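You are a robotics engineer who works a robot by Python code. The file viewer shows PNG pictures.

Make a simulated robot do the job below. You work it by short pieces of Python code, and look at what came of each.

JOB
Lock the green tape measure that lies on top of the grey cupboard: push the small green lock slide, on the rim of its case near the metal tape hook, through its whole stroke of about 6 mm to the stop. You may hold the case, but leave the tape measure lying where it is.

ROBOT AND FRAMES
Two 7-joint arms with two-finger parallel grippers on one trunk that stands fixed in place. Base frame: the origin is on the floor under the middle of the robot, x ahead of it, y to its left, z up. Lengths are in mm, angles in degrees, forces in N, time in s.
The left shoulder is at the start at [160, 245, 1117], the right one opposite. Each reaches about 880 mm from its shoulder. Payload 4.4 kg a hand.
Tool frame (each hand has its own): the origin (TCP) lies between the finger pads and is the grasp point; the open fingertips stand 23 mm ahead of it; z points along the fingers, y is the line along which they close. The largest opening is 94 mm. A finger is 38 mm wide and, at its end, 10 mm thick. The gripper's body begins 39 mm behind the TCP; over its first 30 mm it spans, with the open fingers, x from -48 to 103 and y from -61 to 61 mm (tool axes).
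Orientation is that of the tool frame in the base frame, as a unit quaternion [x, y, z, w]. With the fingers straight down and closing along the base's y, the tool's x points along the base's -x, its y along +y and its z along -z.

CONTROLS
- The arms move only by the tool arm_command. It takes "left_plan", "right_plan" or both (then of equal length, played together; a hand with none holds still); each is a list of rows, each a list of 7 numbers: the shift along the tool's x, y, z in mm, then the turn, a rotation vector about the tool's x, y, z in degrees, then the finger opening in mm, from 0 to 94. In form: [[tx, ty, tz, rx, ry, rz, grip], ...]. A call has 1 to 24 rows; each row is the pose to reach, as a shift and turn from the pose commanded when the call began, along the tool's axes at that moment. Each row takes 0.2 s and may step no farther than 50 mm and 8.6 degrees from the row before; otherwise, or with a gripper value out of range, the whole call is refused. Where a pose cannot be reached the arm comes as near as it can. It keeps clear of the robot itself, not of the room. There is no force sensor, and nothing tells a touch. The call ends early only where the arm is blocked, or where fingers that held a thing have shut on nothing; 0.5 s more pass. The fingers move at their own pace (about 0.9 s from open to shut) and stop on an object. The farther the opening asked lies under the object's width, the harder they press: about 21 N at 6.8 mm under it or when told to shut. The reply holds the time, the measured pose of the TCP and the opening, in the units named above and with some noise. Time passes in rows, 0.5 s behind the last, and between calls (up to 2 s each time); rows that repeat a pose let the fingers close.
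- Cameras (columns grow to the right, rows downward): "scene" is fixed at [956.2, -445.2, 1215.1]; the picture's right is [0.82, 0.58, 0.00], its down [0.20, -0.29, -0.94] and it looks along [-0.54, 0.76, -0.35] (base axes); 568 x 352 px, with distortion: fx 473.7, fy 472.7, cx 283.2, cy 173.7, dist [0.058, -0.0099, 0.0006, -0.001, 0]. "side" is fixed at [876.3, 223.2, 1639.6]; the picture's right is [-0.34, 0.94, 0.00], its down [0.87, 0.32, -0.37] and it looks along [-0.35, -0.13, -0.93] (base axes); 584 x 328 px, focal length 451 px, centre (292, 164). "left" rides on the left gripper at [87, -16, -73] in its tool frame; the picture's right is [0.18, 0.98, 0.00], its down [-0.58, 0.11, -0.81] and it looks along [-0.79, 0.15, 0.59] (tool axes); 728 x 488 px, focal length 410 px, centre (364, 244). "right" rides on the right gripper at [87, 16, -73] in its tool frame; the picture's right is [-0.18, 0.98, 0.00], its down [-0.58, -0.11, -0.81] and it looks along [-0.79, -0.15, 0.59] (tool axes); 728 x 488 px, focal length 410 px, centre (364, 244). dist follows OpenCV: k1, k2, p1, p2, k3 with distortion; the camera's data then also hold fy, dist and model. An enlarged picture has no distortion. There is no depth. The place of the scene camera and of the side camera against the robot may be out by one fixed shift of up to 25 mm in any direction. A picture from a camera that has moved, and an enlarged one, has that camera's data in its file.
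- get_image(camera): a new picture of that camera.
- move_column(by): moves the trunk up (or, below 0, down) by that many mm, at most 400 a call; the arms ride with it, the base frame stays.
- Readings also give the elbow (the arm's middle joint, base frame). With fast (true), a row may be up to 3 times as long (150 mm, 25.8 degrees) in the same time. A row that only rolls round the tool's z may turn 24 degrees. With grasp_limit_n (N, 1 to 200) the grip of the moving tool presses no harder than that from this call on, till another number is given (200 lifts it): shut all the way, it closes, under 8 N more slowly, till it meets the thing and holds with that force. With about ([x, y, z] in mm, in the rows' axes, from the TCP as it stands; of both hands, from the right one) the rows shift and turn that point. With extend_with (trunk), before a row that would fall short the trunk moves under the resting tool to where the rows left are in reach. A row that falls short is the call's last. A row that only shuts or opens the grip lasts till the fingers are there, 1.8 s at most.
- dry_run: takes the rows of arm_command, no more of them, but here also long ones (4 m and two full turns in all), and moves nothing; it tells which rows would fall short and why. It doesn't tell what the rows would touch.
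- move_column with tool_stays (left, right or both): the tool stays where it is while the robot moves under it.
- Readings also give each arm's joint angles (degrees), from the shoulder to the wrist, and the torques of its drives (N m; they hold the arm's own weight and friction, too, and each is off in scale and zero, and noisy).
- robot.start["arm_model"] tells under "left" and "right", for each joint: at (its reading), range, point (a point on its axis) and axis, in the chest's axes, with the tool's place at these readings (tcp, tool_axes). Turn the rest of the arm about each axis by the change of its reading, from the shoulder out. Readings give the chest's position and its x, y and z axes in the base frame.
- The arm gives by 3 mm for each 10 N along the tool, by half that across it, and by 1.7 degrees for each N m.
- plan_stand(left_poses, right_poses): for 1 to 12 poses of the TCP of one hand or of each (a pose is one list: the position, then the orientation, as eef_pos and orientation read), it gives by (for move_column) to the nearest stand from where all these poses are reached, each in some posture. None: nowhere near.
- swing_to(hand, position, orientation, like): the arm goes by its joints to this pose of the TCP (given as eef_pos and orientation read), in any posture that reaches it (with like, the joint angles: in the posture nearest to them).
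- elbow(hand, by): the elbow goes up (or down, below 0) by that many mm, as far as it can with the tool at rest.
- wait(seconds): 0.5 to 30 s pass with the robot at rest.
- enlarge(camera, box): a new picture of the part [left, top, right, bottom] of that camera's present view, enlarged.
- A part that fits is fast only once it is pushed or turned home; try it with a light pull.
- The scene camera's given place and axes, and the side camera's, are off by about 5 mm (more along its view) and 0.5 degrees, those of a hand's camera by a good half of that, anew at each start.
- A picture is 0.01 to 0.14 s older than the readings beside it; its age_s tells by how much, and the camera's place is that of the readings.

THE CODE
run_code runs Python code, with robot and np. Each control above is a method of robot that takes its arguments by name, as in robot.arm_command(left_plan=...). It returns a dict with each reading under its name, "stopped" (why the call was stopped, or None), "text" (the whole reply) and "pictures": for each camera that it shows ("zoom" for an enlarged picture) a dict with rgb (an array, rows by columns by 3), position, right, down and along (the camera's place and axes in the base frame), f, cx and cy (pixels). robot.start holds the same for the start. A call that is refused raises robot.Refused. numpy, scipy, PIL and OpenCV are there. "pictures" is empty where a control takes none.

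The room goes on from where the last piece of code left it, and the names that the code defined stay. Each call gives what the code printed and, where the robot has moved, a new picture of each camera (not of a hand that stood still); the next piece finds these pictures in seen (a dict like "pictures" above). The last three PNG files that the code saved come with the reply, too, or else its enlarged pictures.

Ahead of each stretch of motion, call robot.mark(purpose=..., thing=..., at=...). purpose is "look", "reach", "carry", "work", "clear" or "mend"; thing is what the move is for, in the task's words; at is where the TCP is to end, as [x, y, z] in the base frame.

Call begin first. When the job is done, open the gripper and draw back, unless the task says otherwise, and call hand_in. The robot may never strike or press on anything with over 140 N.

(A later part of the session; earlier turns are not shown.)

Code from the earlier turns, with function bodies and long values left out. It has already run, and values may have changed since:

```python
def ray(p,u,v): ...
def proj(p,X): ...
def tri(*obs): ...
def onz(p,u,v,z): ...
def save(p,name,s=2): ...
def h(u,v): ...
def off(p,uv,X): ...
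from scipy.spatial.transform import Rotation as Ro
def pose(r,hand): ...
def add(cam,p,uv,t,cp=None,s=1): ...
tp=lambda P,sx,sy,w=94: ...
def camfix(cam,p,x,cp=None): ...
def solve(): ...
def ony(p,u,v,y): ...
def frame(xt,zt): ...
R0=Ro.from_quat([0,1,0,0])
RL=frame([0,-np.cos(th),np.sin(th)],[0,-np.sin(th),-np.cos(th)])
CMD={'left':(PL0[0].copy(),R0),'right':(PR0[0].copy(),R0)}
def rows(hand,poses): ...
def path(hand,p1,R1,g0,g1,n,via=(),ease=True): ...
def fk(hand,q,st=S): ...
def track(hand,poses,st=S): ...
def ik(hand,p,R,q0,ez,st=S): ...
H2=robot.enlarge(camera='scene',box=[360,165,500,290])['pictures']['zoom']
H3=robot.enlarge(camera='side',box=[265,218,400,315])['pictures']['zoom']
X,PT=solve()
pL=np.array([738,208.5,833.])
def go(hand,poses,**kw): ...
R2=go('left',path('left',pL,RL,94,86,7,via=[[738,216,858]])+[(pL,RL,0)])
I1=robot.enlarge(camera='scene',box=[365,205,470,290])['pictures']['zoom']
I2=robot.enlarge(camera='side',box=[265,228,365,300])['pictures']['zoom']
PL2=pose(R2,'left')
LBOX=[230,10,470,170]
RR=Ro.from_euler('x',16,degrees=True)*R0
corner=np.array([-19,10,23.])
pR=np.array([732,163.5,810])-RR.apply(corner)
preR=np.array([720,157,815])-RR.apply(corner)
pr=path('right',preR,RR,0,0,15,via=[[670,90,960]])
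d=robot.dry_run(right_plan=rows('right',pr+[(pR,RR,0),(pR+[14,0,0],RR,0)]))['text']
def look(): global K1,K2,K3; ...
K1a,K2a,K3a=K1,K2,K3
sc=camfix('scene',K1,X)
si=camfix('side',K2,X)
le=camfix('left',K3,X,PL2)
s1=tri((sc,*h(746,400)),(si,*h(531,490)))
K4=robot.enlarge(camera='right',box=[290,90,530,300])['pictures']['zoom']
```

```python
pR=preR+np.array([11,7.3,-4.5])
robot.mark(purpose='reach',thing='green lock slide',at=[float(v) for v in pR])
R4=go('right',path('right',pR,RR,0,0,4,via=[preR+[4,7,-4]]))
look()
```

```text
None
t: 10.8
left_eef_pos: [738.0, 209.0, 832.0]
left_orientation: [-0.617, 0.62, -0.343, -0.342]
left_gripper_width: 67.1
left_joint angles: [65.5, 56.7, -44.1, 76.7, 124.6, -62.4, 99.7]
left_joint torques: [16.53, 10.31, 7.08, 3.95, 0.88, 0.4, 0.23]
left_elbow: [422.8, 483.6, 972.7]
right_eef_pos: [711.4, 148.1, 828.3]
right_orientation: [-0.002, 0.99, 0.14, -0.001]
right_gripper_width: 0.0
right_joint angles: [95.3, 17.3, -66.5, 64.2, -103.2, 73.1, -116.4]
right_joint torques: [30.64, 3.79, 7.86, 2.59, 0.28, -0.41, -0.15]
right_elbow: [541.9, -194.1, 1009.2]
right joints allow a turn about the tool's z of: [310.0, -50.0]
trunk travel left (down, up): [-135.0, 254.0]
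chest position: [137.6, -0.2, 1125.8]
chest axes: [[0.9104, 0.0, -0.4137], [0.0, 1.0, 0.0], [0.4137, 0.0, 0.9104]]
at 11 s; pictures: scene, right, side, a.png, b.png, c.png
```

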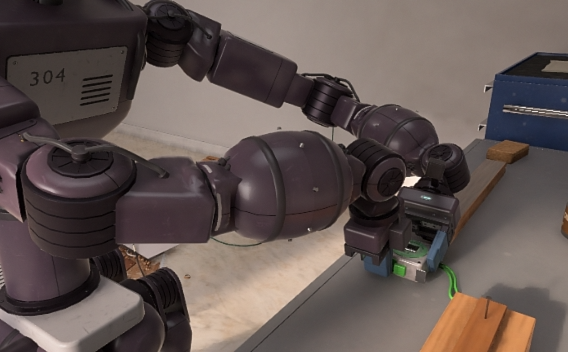

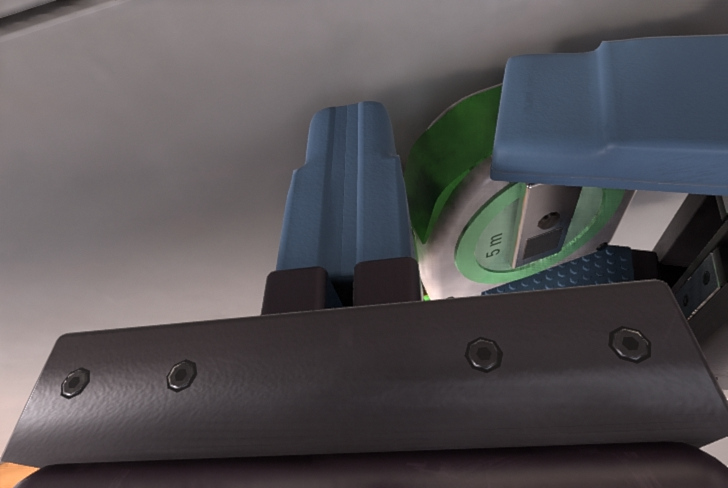

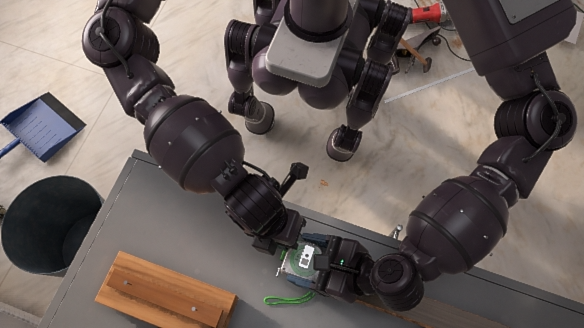

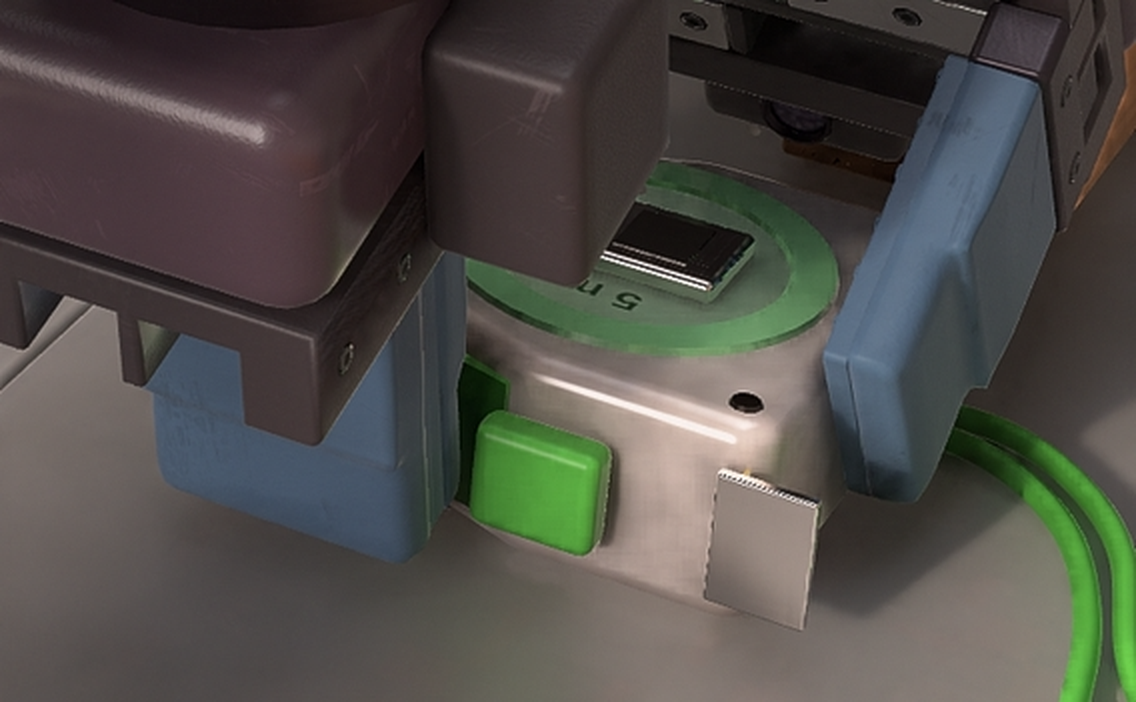

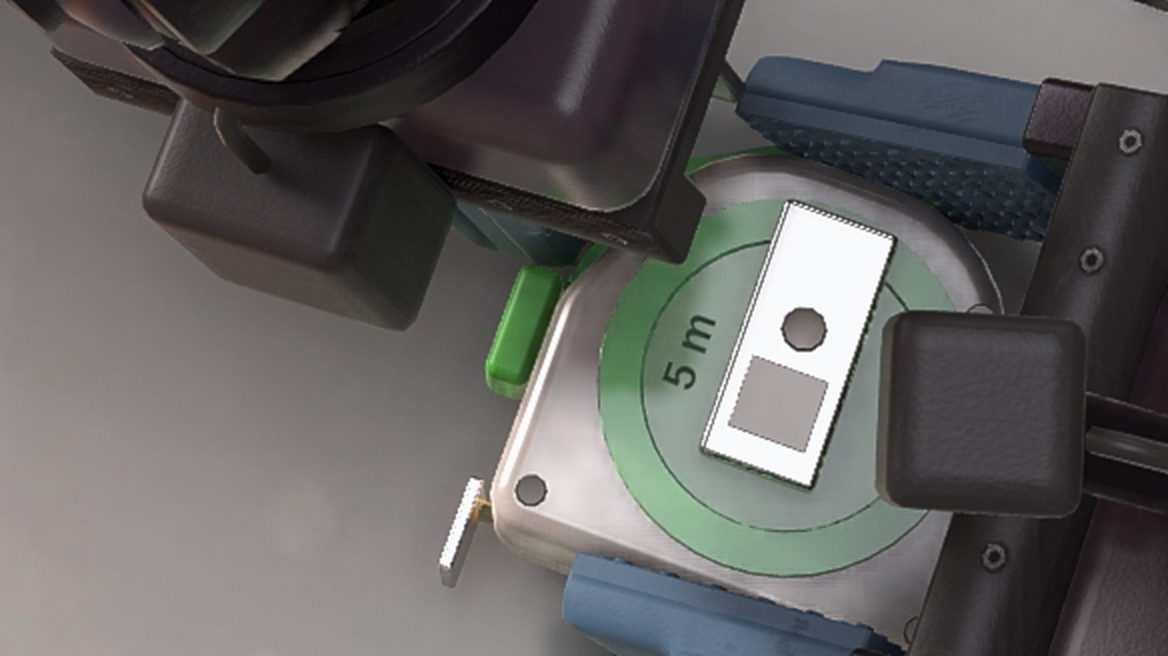

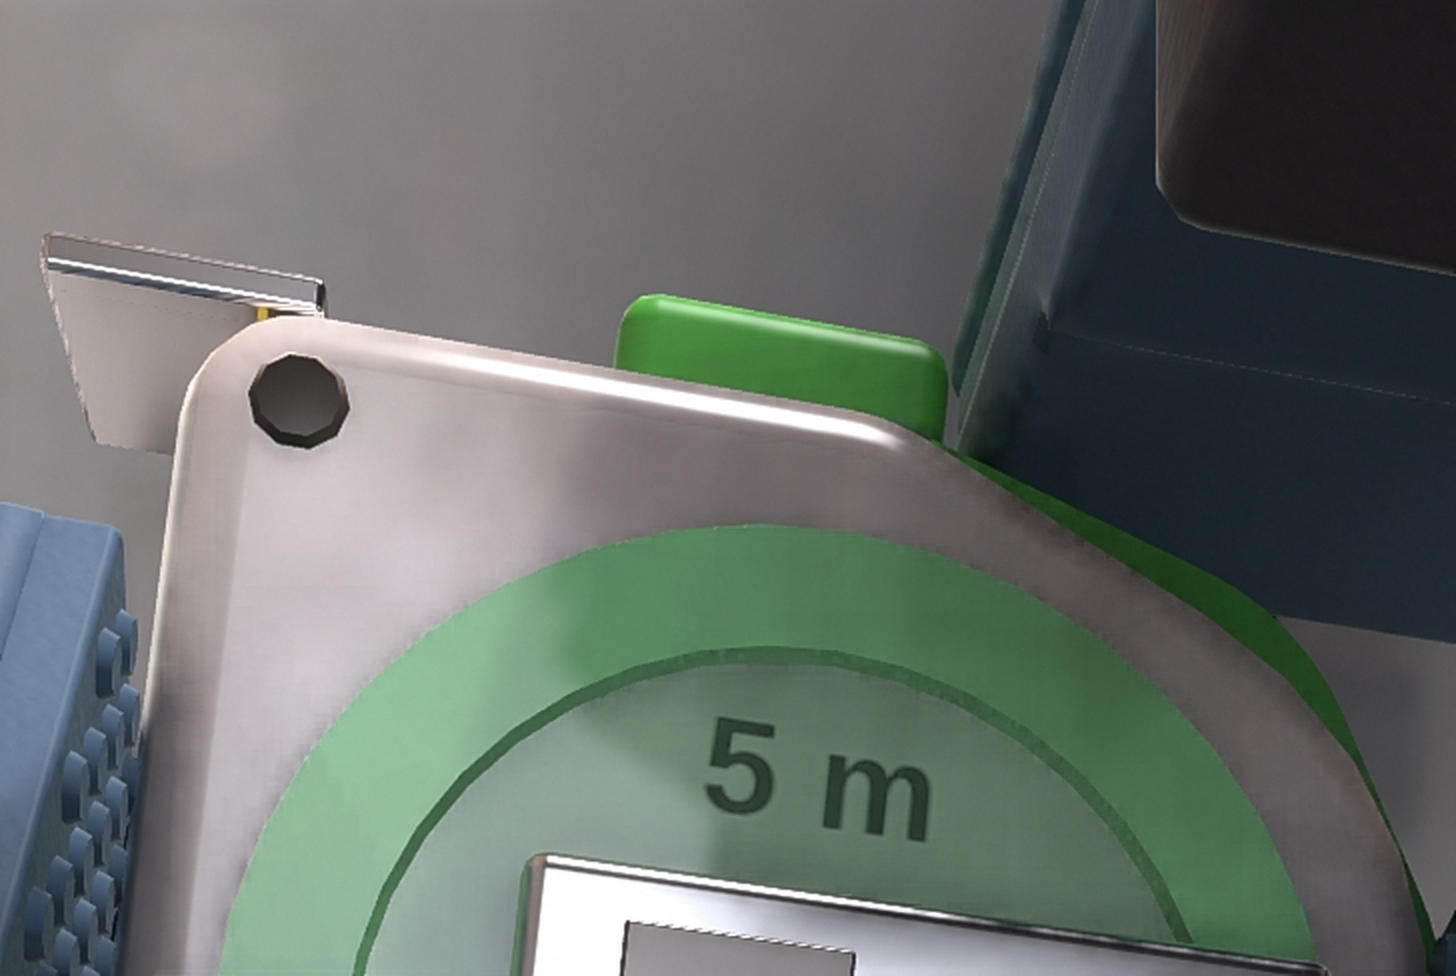

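```python
pR2=pR+np.array([11,-0.7,0.5])
robot.mark(purpose='work',thing='green lock slide',at=[float(v) for v in pR2])
R5=go('right',path('right',pR2,RR,0,0,6,via=[pR+[4,-0.7,0.5]]))
look()
```

```text
None
t: 12.4
left_eef_pos: [738.7, 209.4, 833.9]
left_orientation: [0.62, -0.617, 0.345, 0.34]
left_gripper_width: 67.1
left_joint angles: [65.4, 56.7, -44.1, 76.7, 124.6, -62.1, 99.9]
left_joint torques: [15.96, 9.99, 6.56, 5.48, 0.94, -0.39, 0.23]
left_elbow: [422.8, 483.6, 972.7]
right_eef_pos: [722.3, 148.0, 830.7]
right_orientation: [-0.003, 0.99, 0.14, -0.002]
right_gripper_width: 0.0
right_joint angles: [95.9, 16.5, -66.1, 61.1, -102.4, 73.1, -118.8]
right_joint torques: [31.69, 5.6, 7.27, 1.42, -0.26, -0.67, -0.08]
right_elbow: [536.8, -190.9, 1013.2]
right joints allow a turn about the tool's z of: [300.0, -50.0]
trunk travel left (down, up): [-135.0, 254.0]
chest position: [137.5, -0.2, 1125.8]
chest axes: [[0.9104, 0.0, -0.4137], [0.0, 1.0, 0.0], [0.4137, 0.0, 0.9104]]
at 12 s; pictures: scene, right, side, a.png, b.png, c.png
```

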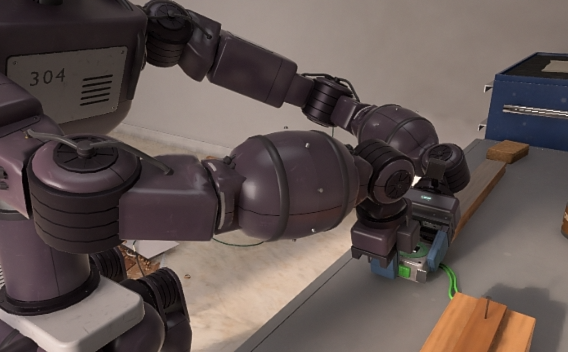

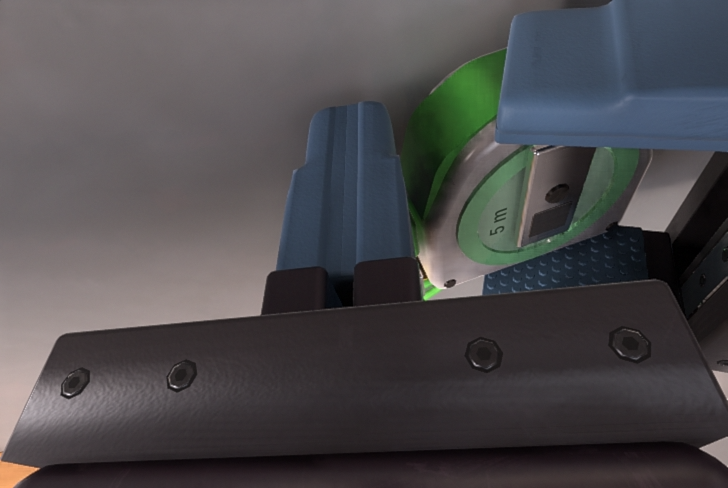

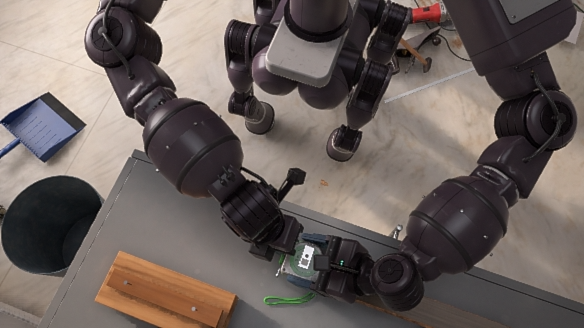

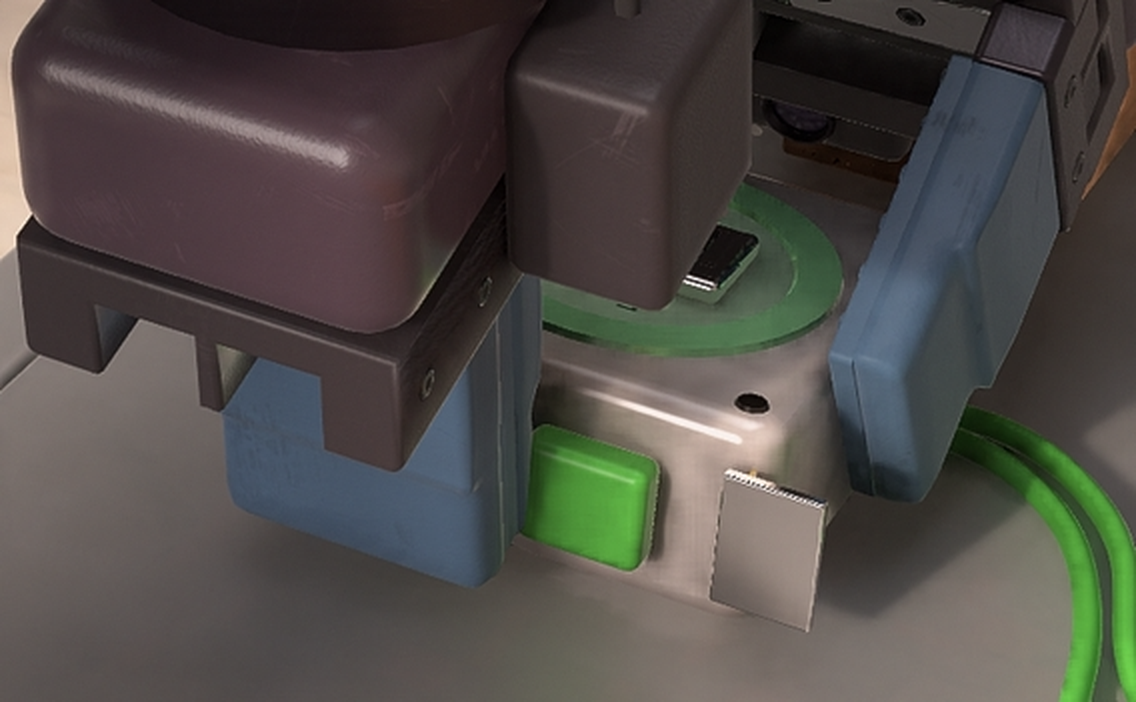

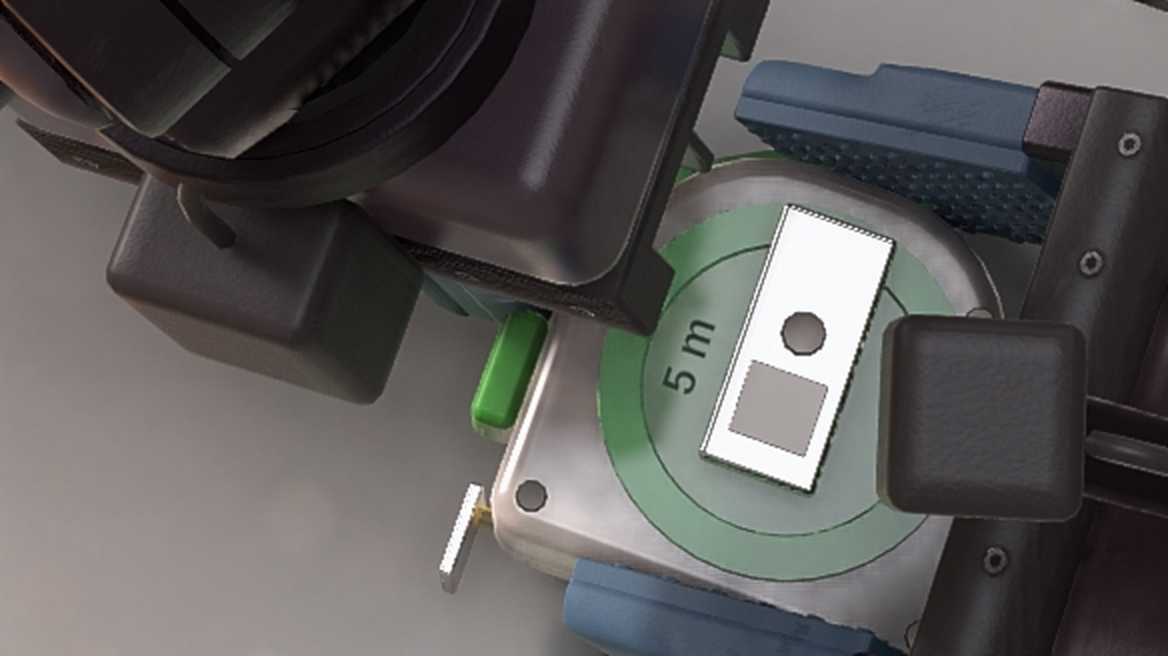

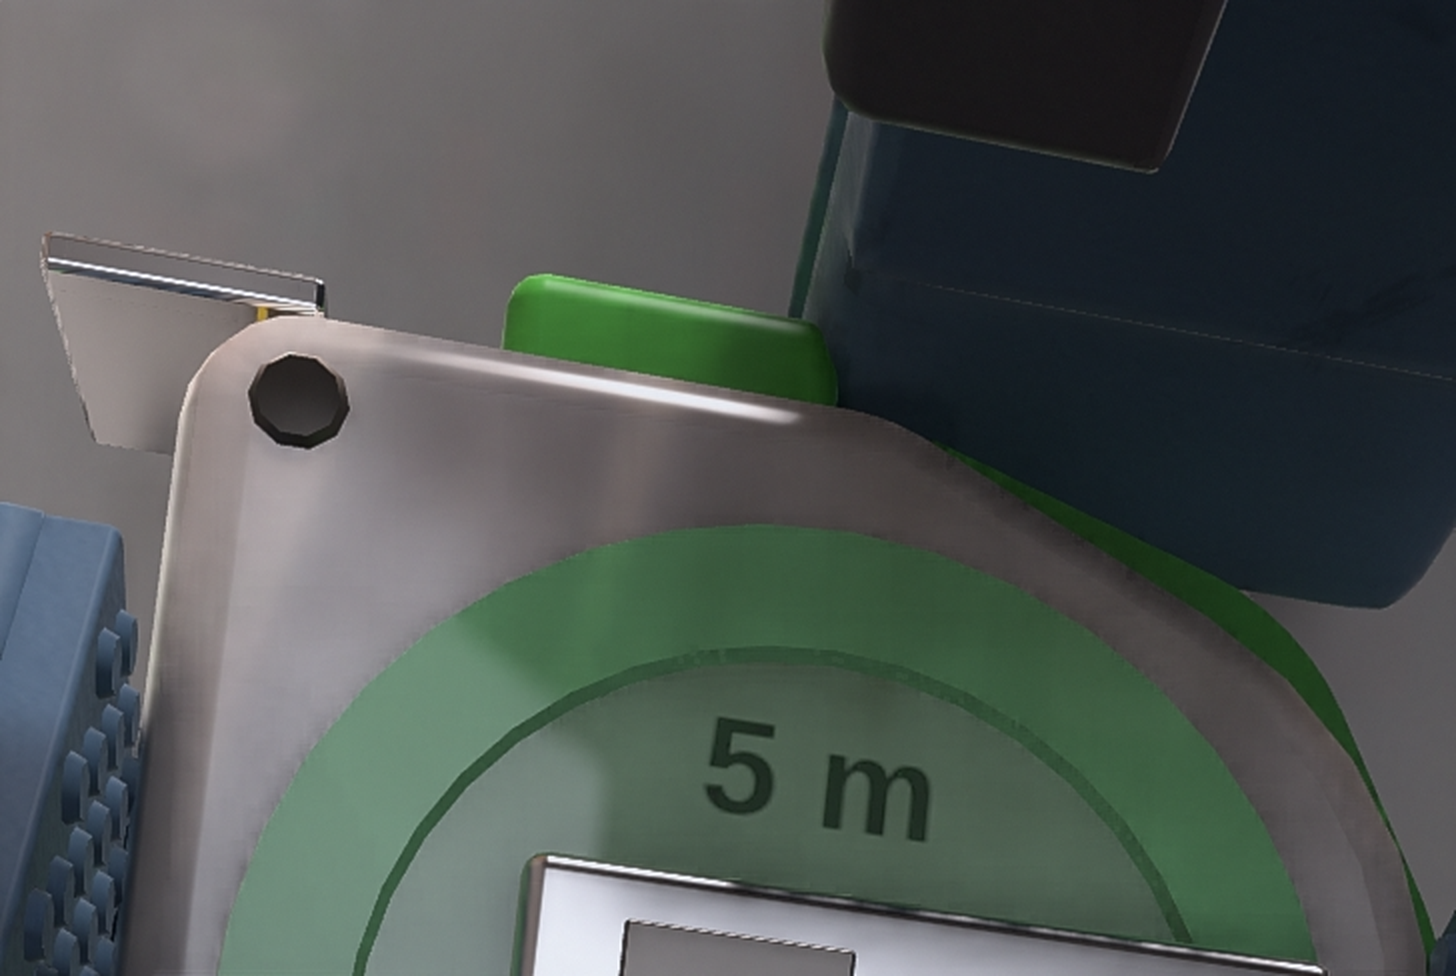

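```python
def slide_end(p):
    # x of the slide's hook-side end, in the left camera (case fixed in that hand)
    from scipy.ndimage import map_coordinates
    im=p['rgb'].astype(float);g=(im[...,1]-(im[...,0]+im[...,2])/2)
    xs=np.arange(744,765,.02);uv=np.array([proj(le,[x,158.3,820]) for x in xs])
    v=map_coordinates(g,[uv[:,1],uv[:,0]],order=1);return xs[np.where(v>.45*np.median(v[:200]))[0].max()]
e0=slide_end(K3a);print('travel',slide_end(K3)-e0)
pR3=pR2+np.array([2,0,0])
robot.mark(purpose='work',thing='green lock slide',at=[float(v) for v in pR3])
R6=go('right',path('right',pR3,RR,0,0,2))
look();print('travel',slide_end(K3)-e0)
```

```text
travel 6.119999999994434
None
t: 13.0
left_eef_pos: [739.0, 209.4, 834.0]
left_orientation: [0.62, -0.617, 0.346, 0.34]
left_gripper_width: 67.1
left_joint angles: [65.4, 56.7, -44.1, 76.7, 124.6, -62.0, 99.9]
left_joint torques: [16.04, 9.85, 6.58, 5.45, 1.08, -0.66, 0.15]
left_elbow: [422.8, 483.6, 972.7]
right_eef_pos: [722.7, 148.0, 830.7]
right_orientation: [-0.003, 0.99, 0.14, -0.002]
right_gripper_width: 0.0
right_joint angles: [96.0, 16.5, -66.1, 60.9, -102.3, 73.1, -119.0]
right_joint torques: [32.06, 5.71, 7.76, 0.66, -0.46, -0.72, -0.12]
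right_elbow: [536.0, -189.3, 1014.2]
right joints allow a turn about the tool's z of: [300.0, -50.0]
trunk travel left (down, up): [-135.0, 254.0]
chest position: [137.6, -0.2, 1125.8]
chest axes: [[0.9104, 0.0, -0.4137], [0.0, 1.0, 0.0], [0.4137, 0.0, 0.9104]]
travel 6.119999999994434
at 13 s; pictures: scene, side, a.png, b.png, c.png
```

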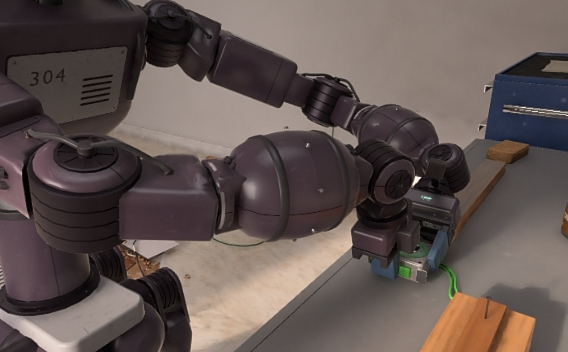

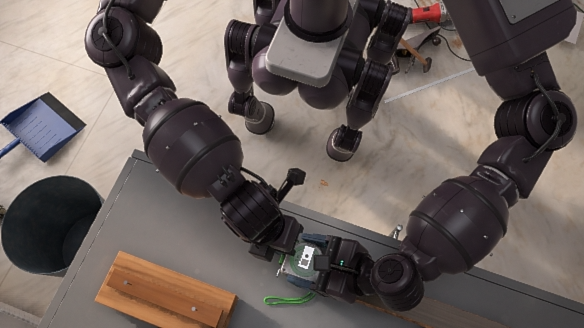

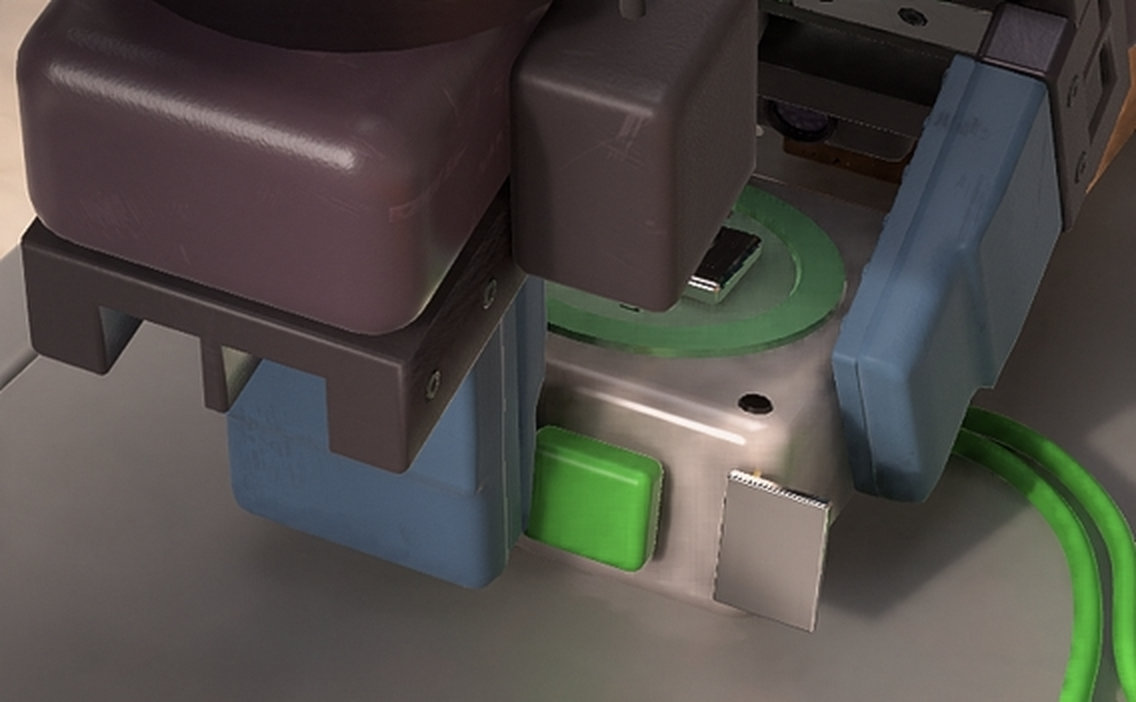

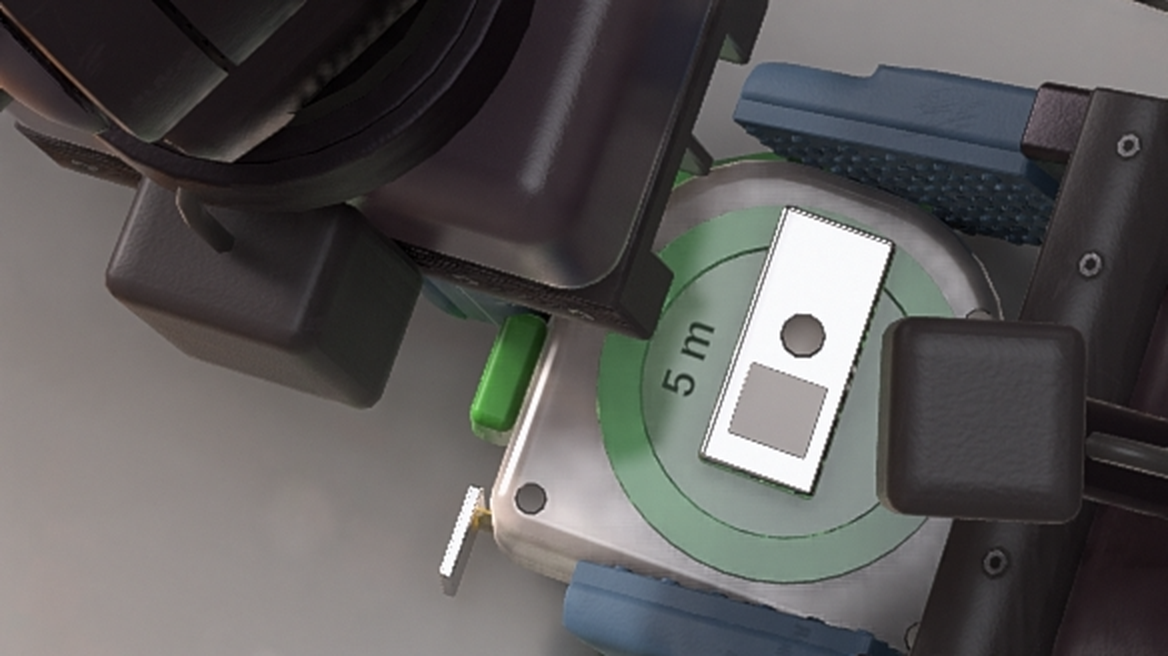

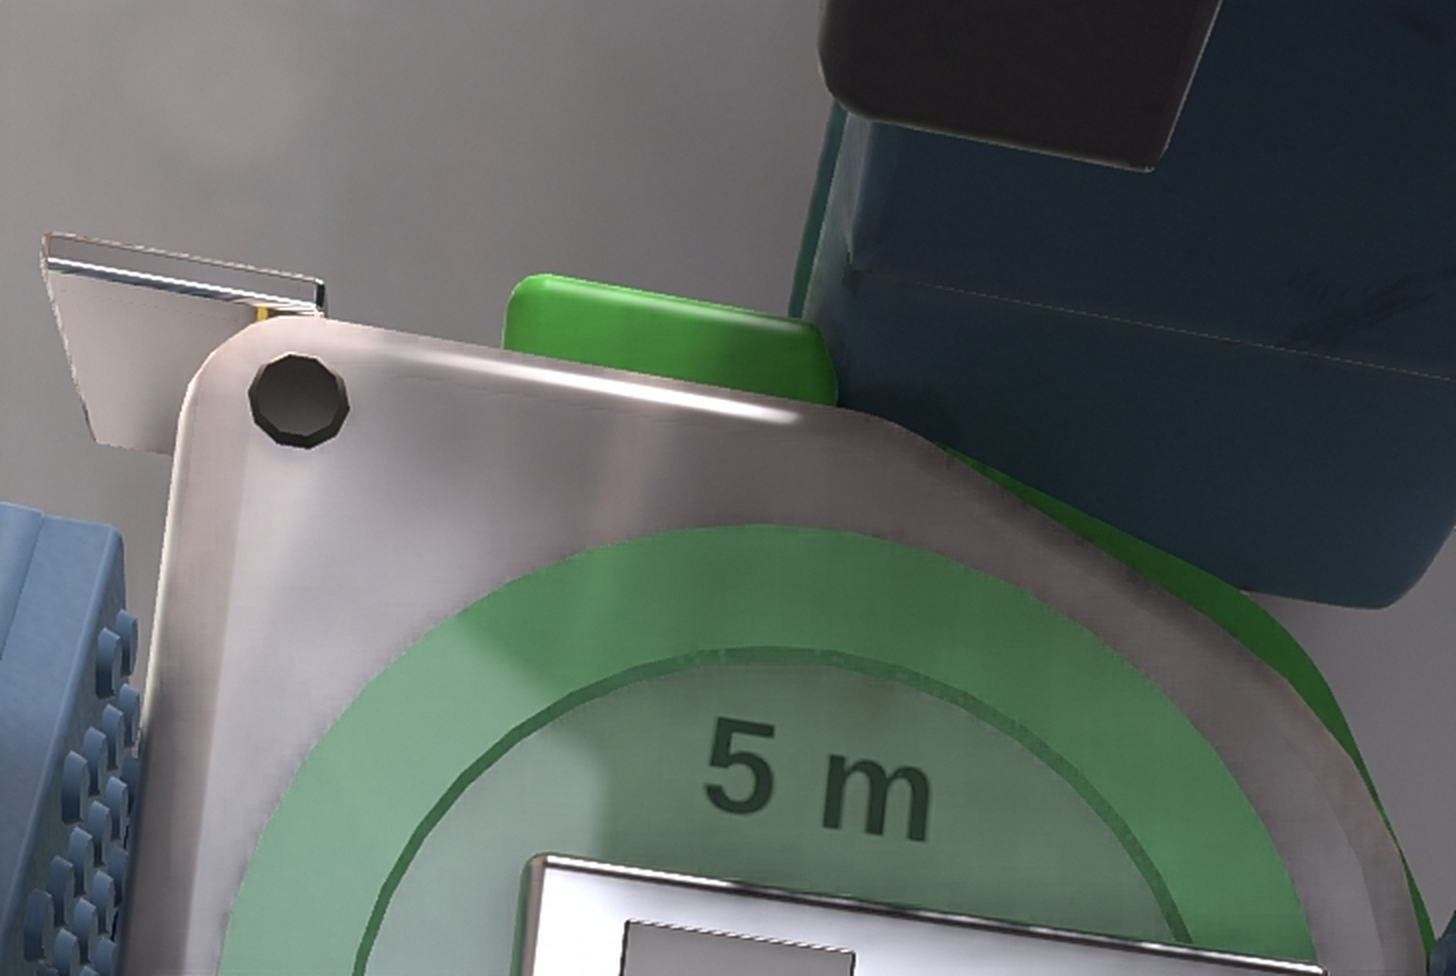

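```python
outR=np.array([650,40,950.])
robot.mark(purpose='clear',thing='green lock slide',at=[float(v) for v in outR])
pp=path('right',outR,RR,0,0,10,via=[pR3+[-45,-8,3],pR3+[-55,-50,60]])
pp=[(p,R,0 if i<5 else 94) for i,(p,R,g) in enumerate(pp)]
print([p.round(0) for p,_,_ in pp])
R7=go('right',pp)
look();print('travel',slide_end(K3)-e0)
```

```text
[array([718., 146., 831.]), array([708., 142., 835.]), array([698., 136., 842.]), array([687., 126., 853.]), array([678., 112., 869.]), array([670.,  96., 888.]), array([664.,  79., 907.]), array([658.,  63., 926.]), array([653.,  49., 941.]), array([650.,  40., 950.])]
None
t: 15.5
left_eef_pos: [739.0, 208.8, 832.5]
left_orientation: [-0.618, 0.619, -0.344, -0.341]
left_gripper_width: 67.1
left_joint angles: [65.5, 56.7, -44.1, 76.8, 124.6, -62.3, 99.8]
left_joint torques: [16.66, 10.21, 7.12, 3.98, 0.98, 0.43, 0.1]
left_elbow: [422.8, 483.6, 972.7]
right_eef_pos: [648.0, 40.5, 949.5]
right_orientation: [0.001, 0.99, 0.139, 0.002]
right_gripper_width: 93.5
right_joint angles: [95.4, 38.8, -59.9, 98.4, -97.6, 83.7, -102.7]
right_joint torques: [28.17, 6.2, 8.6, 1.01, 0.19, -0.23, -0.14]
right_elbow: [542.1, -331.1, 1057.5]
right joints allow a turn about the tool's z of: [280.0, -70.0]
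trunk travel left (down, up): [-135.0, 254.0]
chest position: [137.6, -0.1, 1125.7]
chest axes: [[0.9102, -0.0001, -0.4141], [0.0, 1.0, -0.0001], [0.4141, 0.0001, 0.9102]]
travel 6.0599999999944885
at 16 s; pictures: scene, right, side, a.png, b.png, c.png
```

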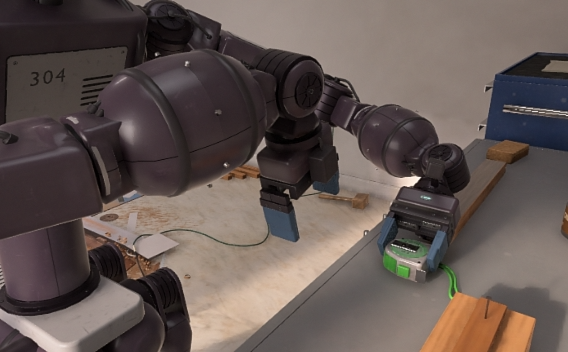

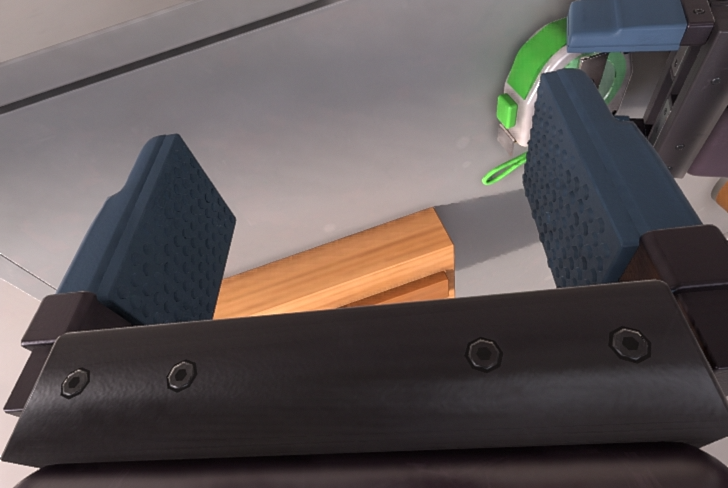

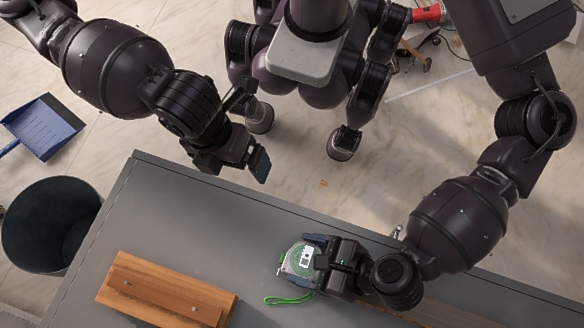

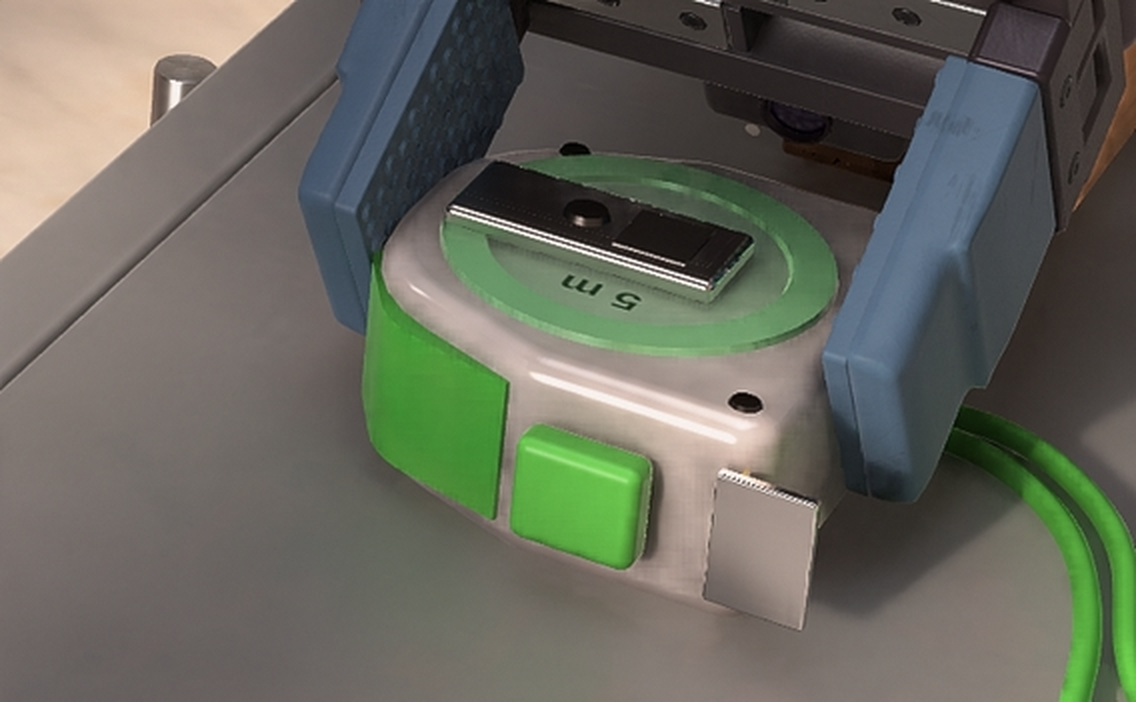

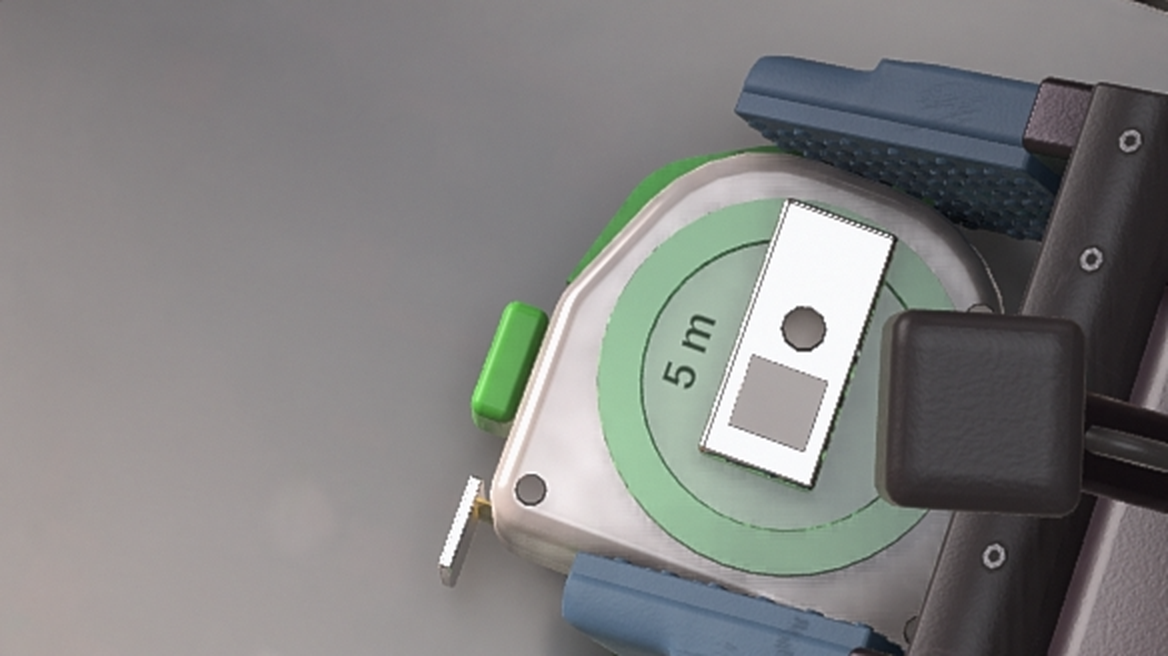

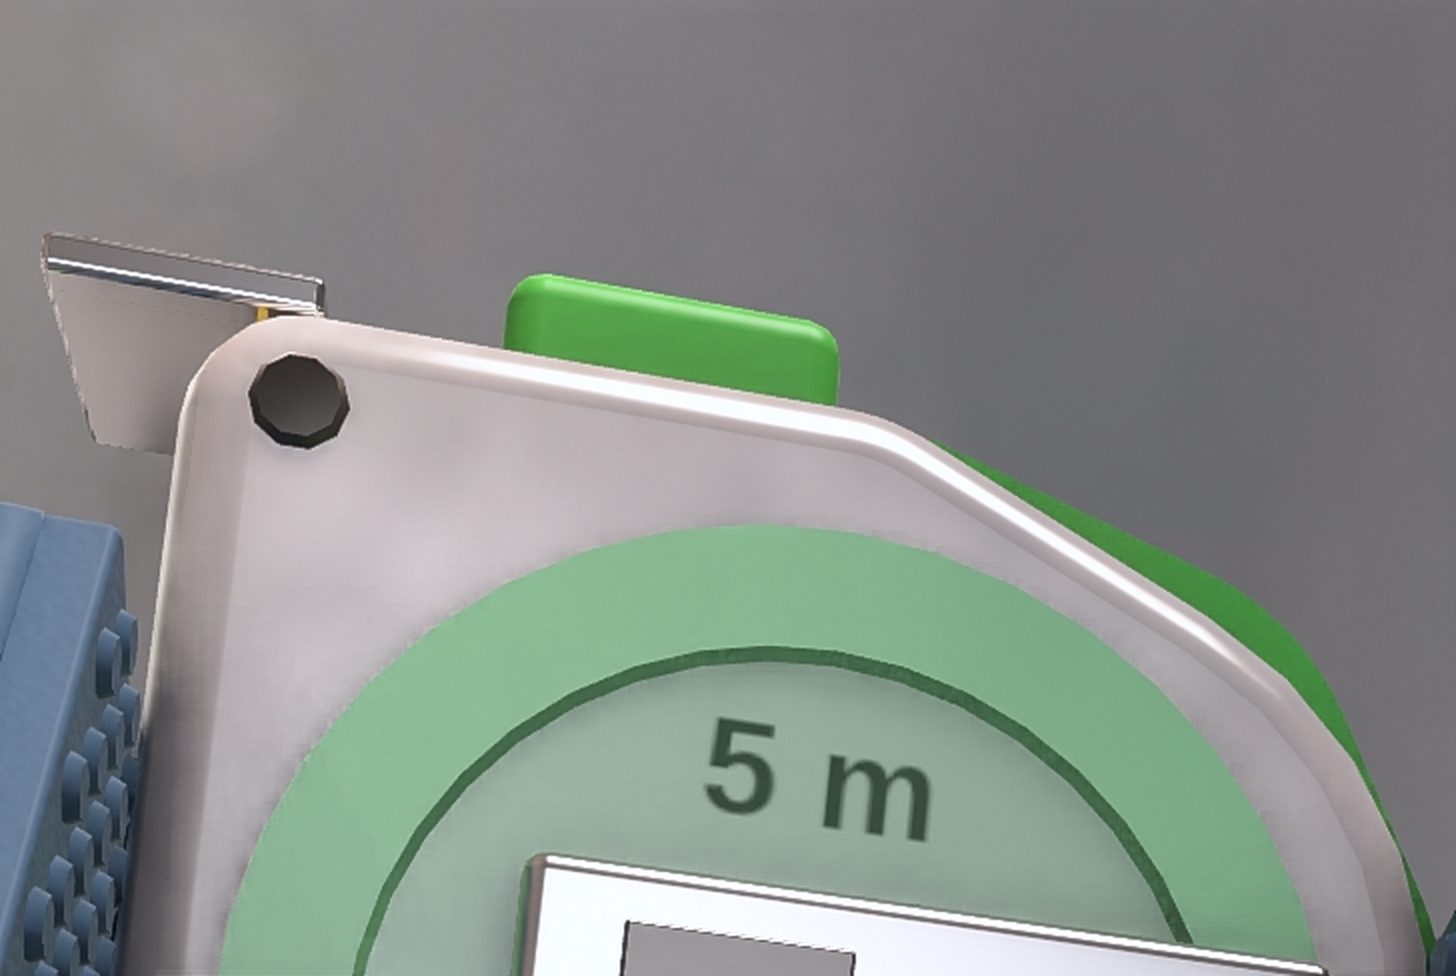

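```python
outL=np.array([690,285,965.])
pp=[(pL,RL,94)]+path('left',outL,RL,94,94,9,via=[pL+[0,15,85]])
d=robot.dry_run(left_plan=rows('left',pp))['text'];print(d);assert d.startswith('every')
robot.mark(purpose='clear',thing='case of the green tape measure',at=[float(v) for v in outL])
R8=go('left',pp)
a=robot.enlarge(camera='side',box=[270,235,335,290])['pictures']['zoom']
b=robot.enlarge(camera='scene',box=[378,232,442,288])['pictures']['zoom']
save(a,'a.png');save(b,'b.png')
```

```text
every row is in reach
None
t: 18.7
left_eef_pos: [690.3, 286.0, 963.9]
left_orientation: [-0.618, 0.619, -0.344, -0.341]
left_gripper_width: 93.8
left_joint angles: [62.2, 75.0, -35.6, 91.7, 133.9, -66.9, 106.1]
left_joint torques: [13.95, 11.89, 8.0, 2.16, 1.0, 0.35, 0.22]
left_elbow: [368.7, 560.2, 1055.5]
right_eef_pos: [649.8, 41.3, 949.6]
right_orientation: [0.001, 0.99, 0.139, 0.001]
right_gripper_width: 93.5
right_joint angles: [95.3, 38.8, -60.0, 98.3, -97.6, 83.6, -102.8]
right_joint torques: [28.82, 5.6, 9.0, 1.18, 0.16, -0.25, -0.04]
right_elbow: [539.9, -328.1, 1055.5]
left joints allow a turn about the tool's z of: [290.0, -80.0]
trunk travel left (down, up): [-135.0, 254.0]
chest position: [137.7, -0.2, 1125.8]
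chest axes: [[0.9104, 0.0001, -0.4137], [-0.0001, 1.0, 0.0001], [0.4137, 0.0, 0.9104]]
at 19 s; pictures: scene, left, side, a.png, b.png
```

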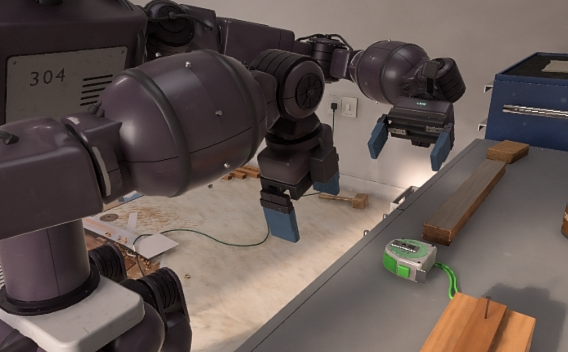

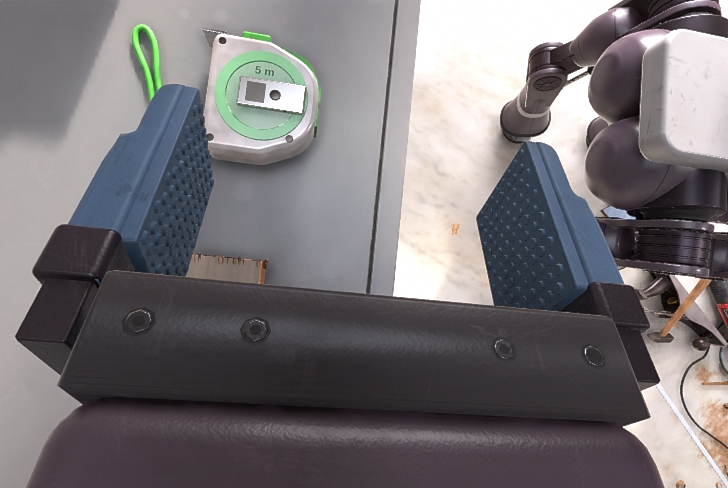

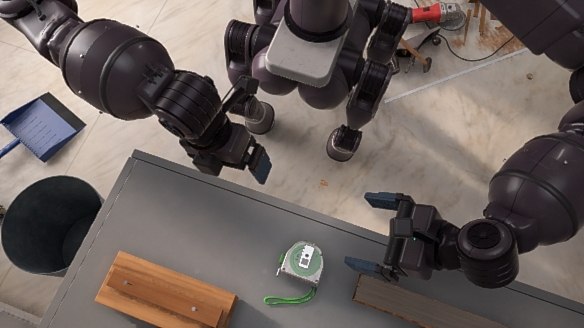

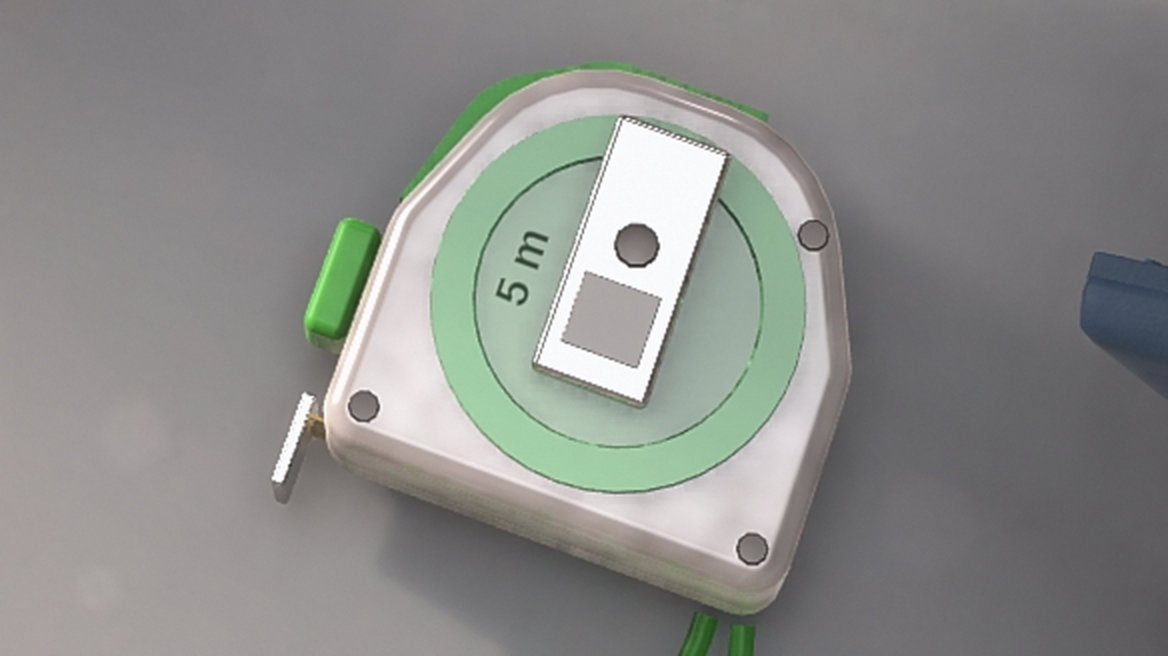

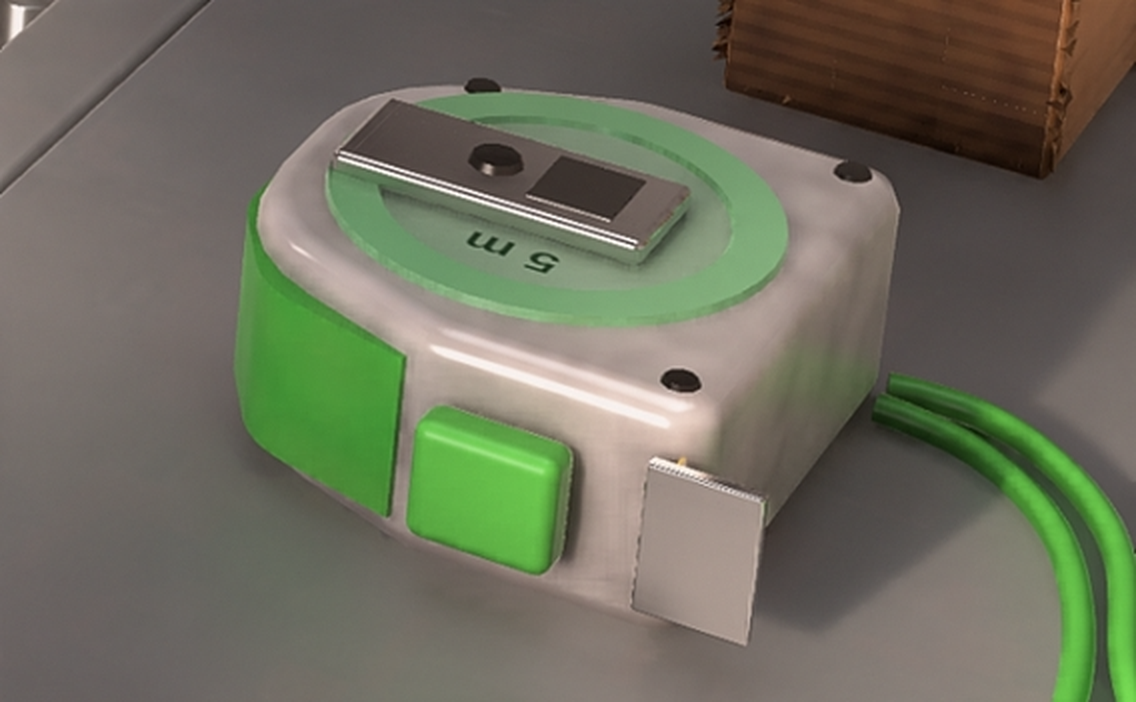

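Request:
hand_in()

```text
Handed in.
```

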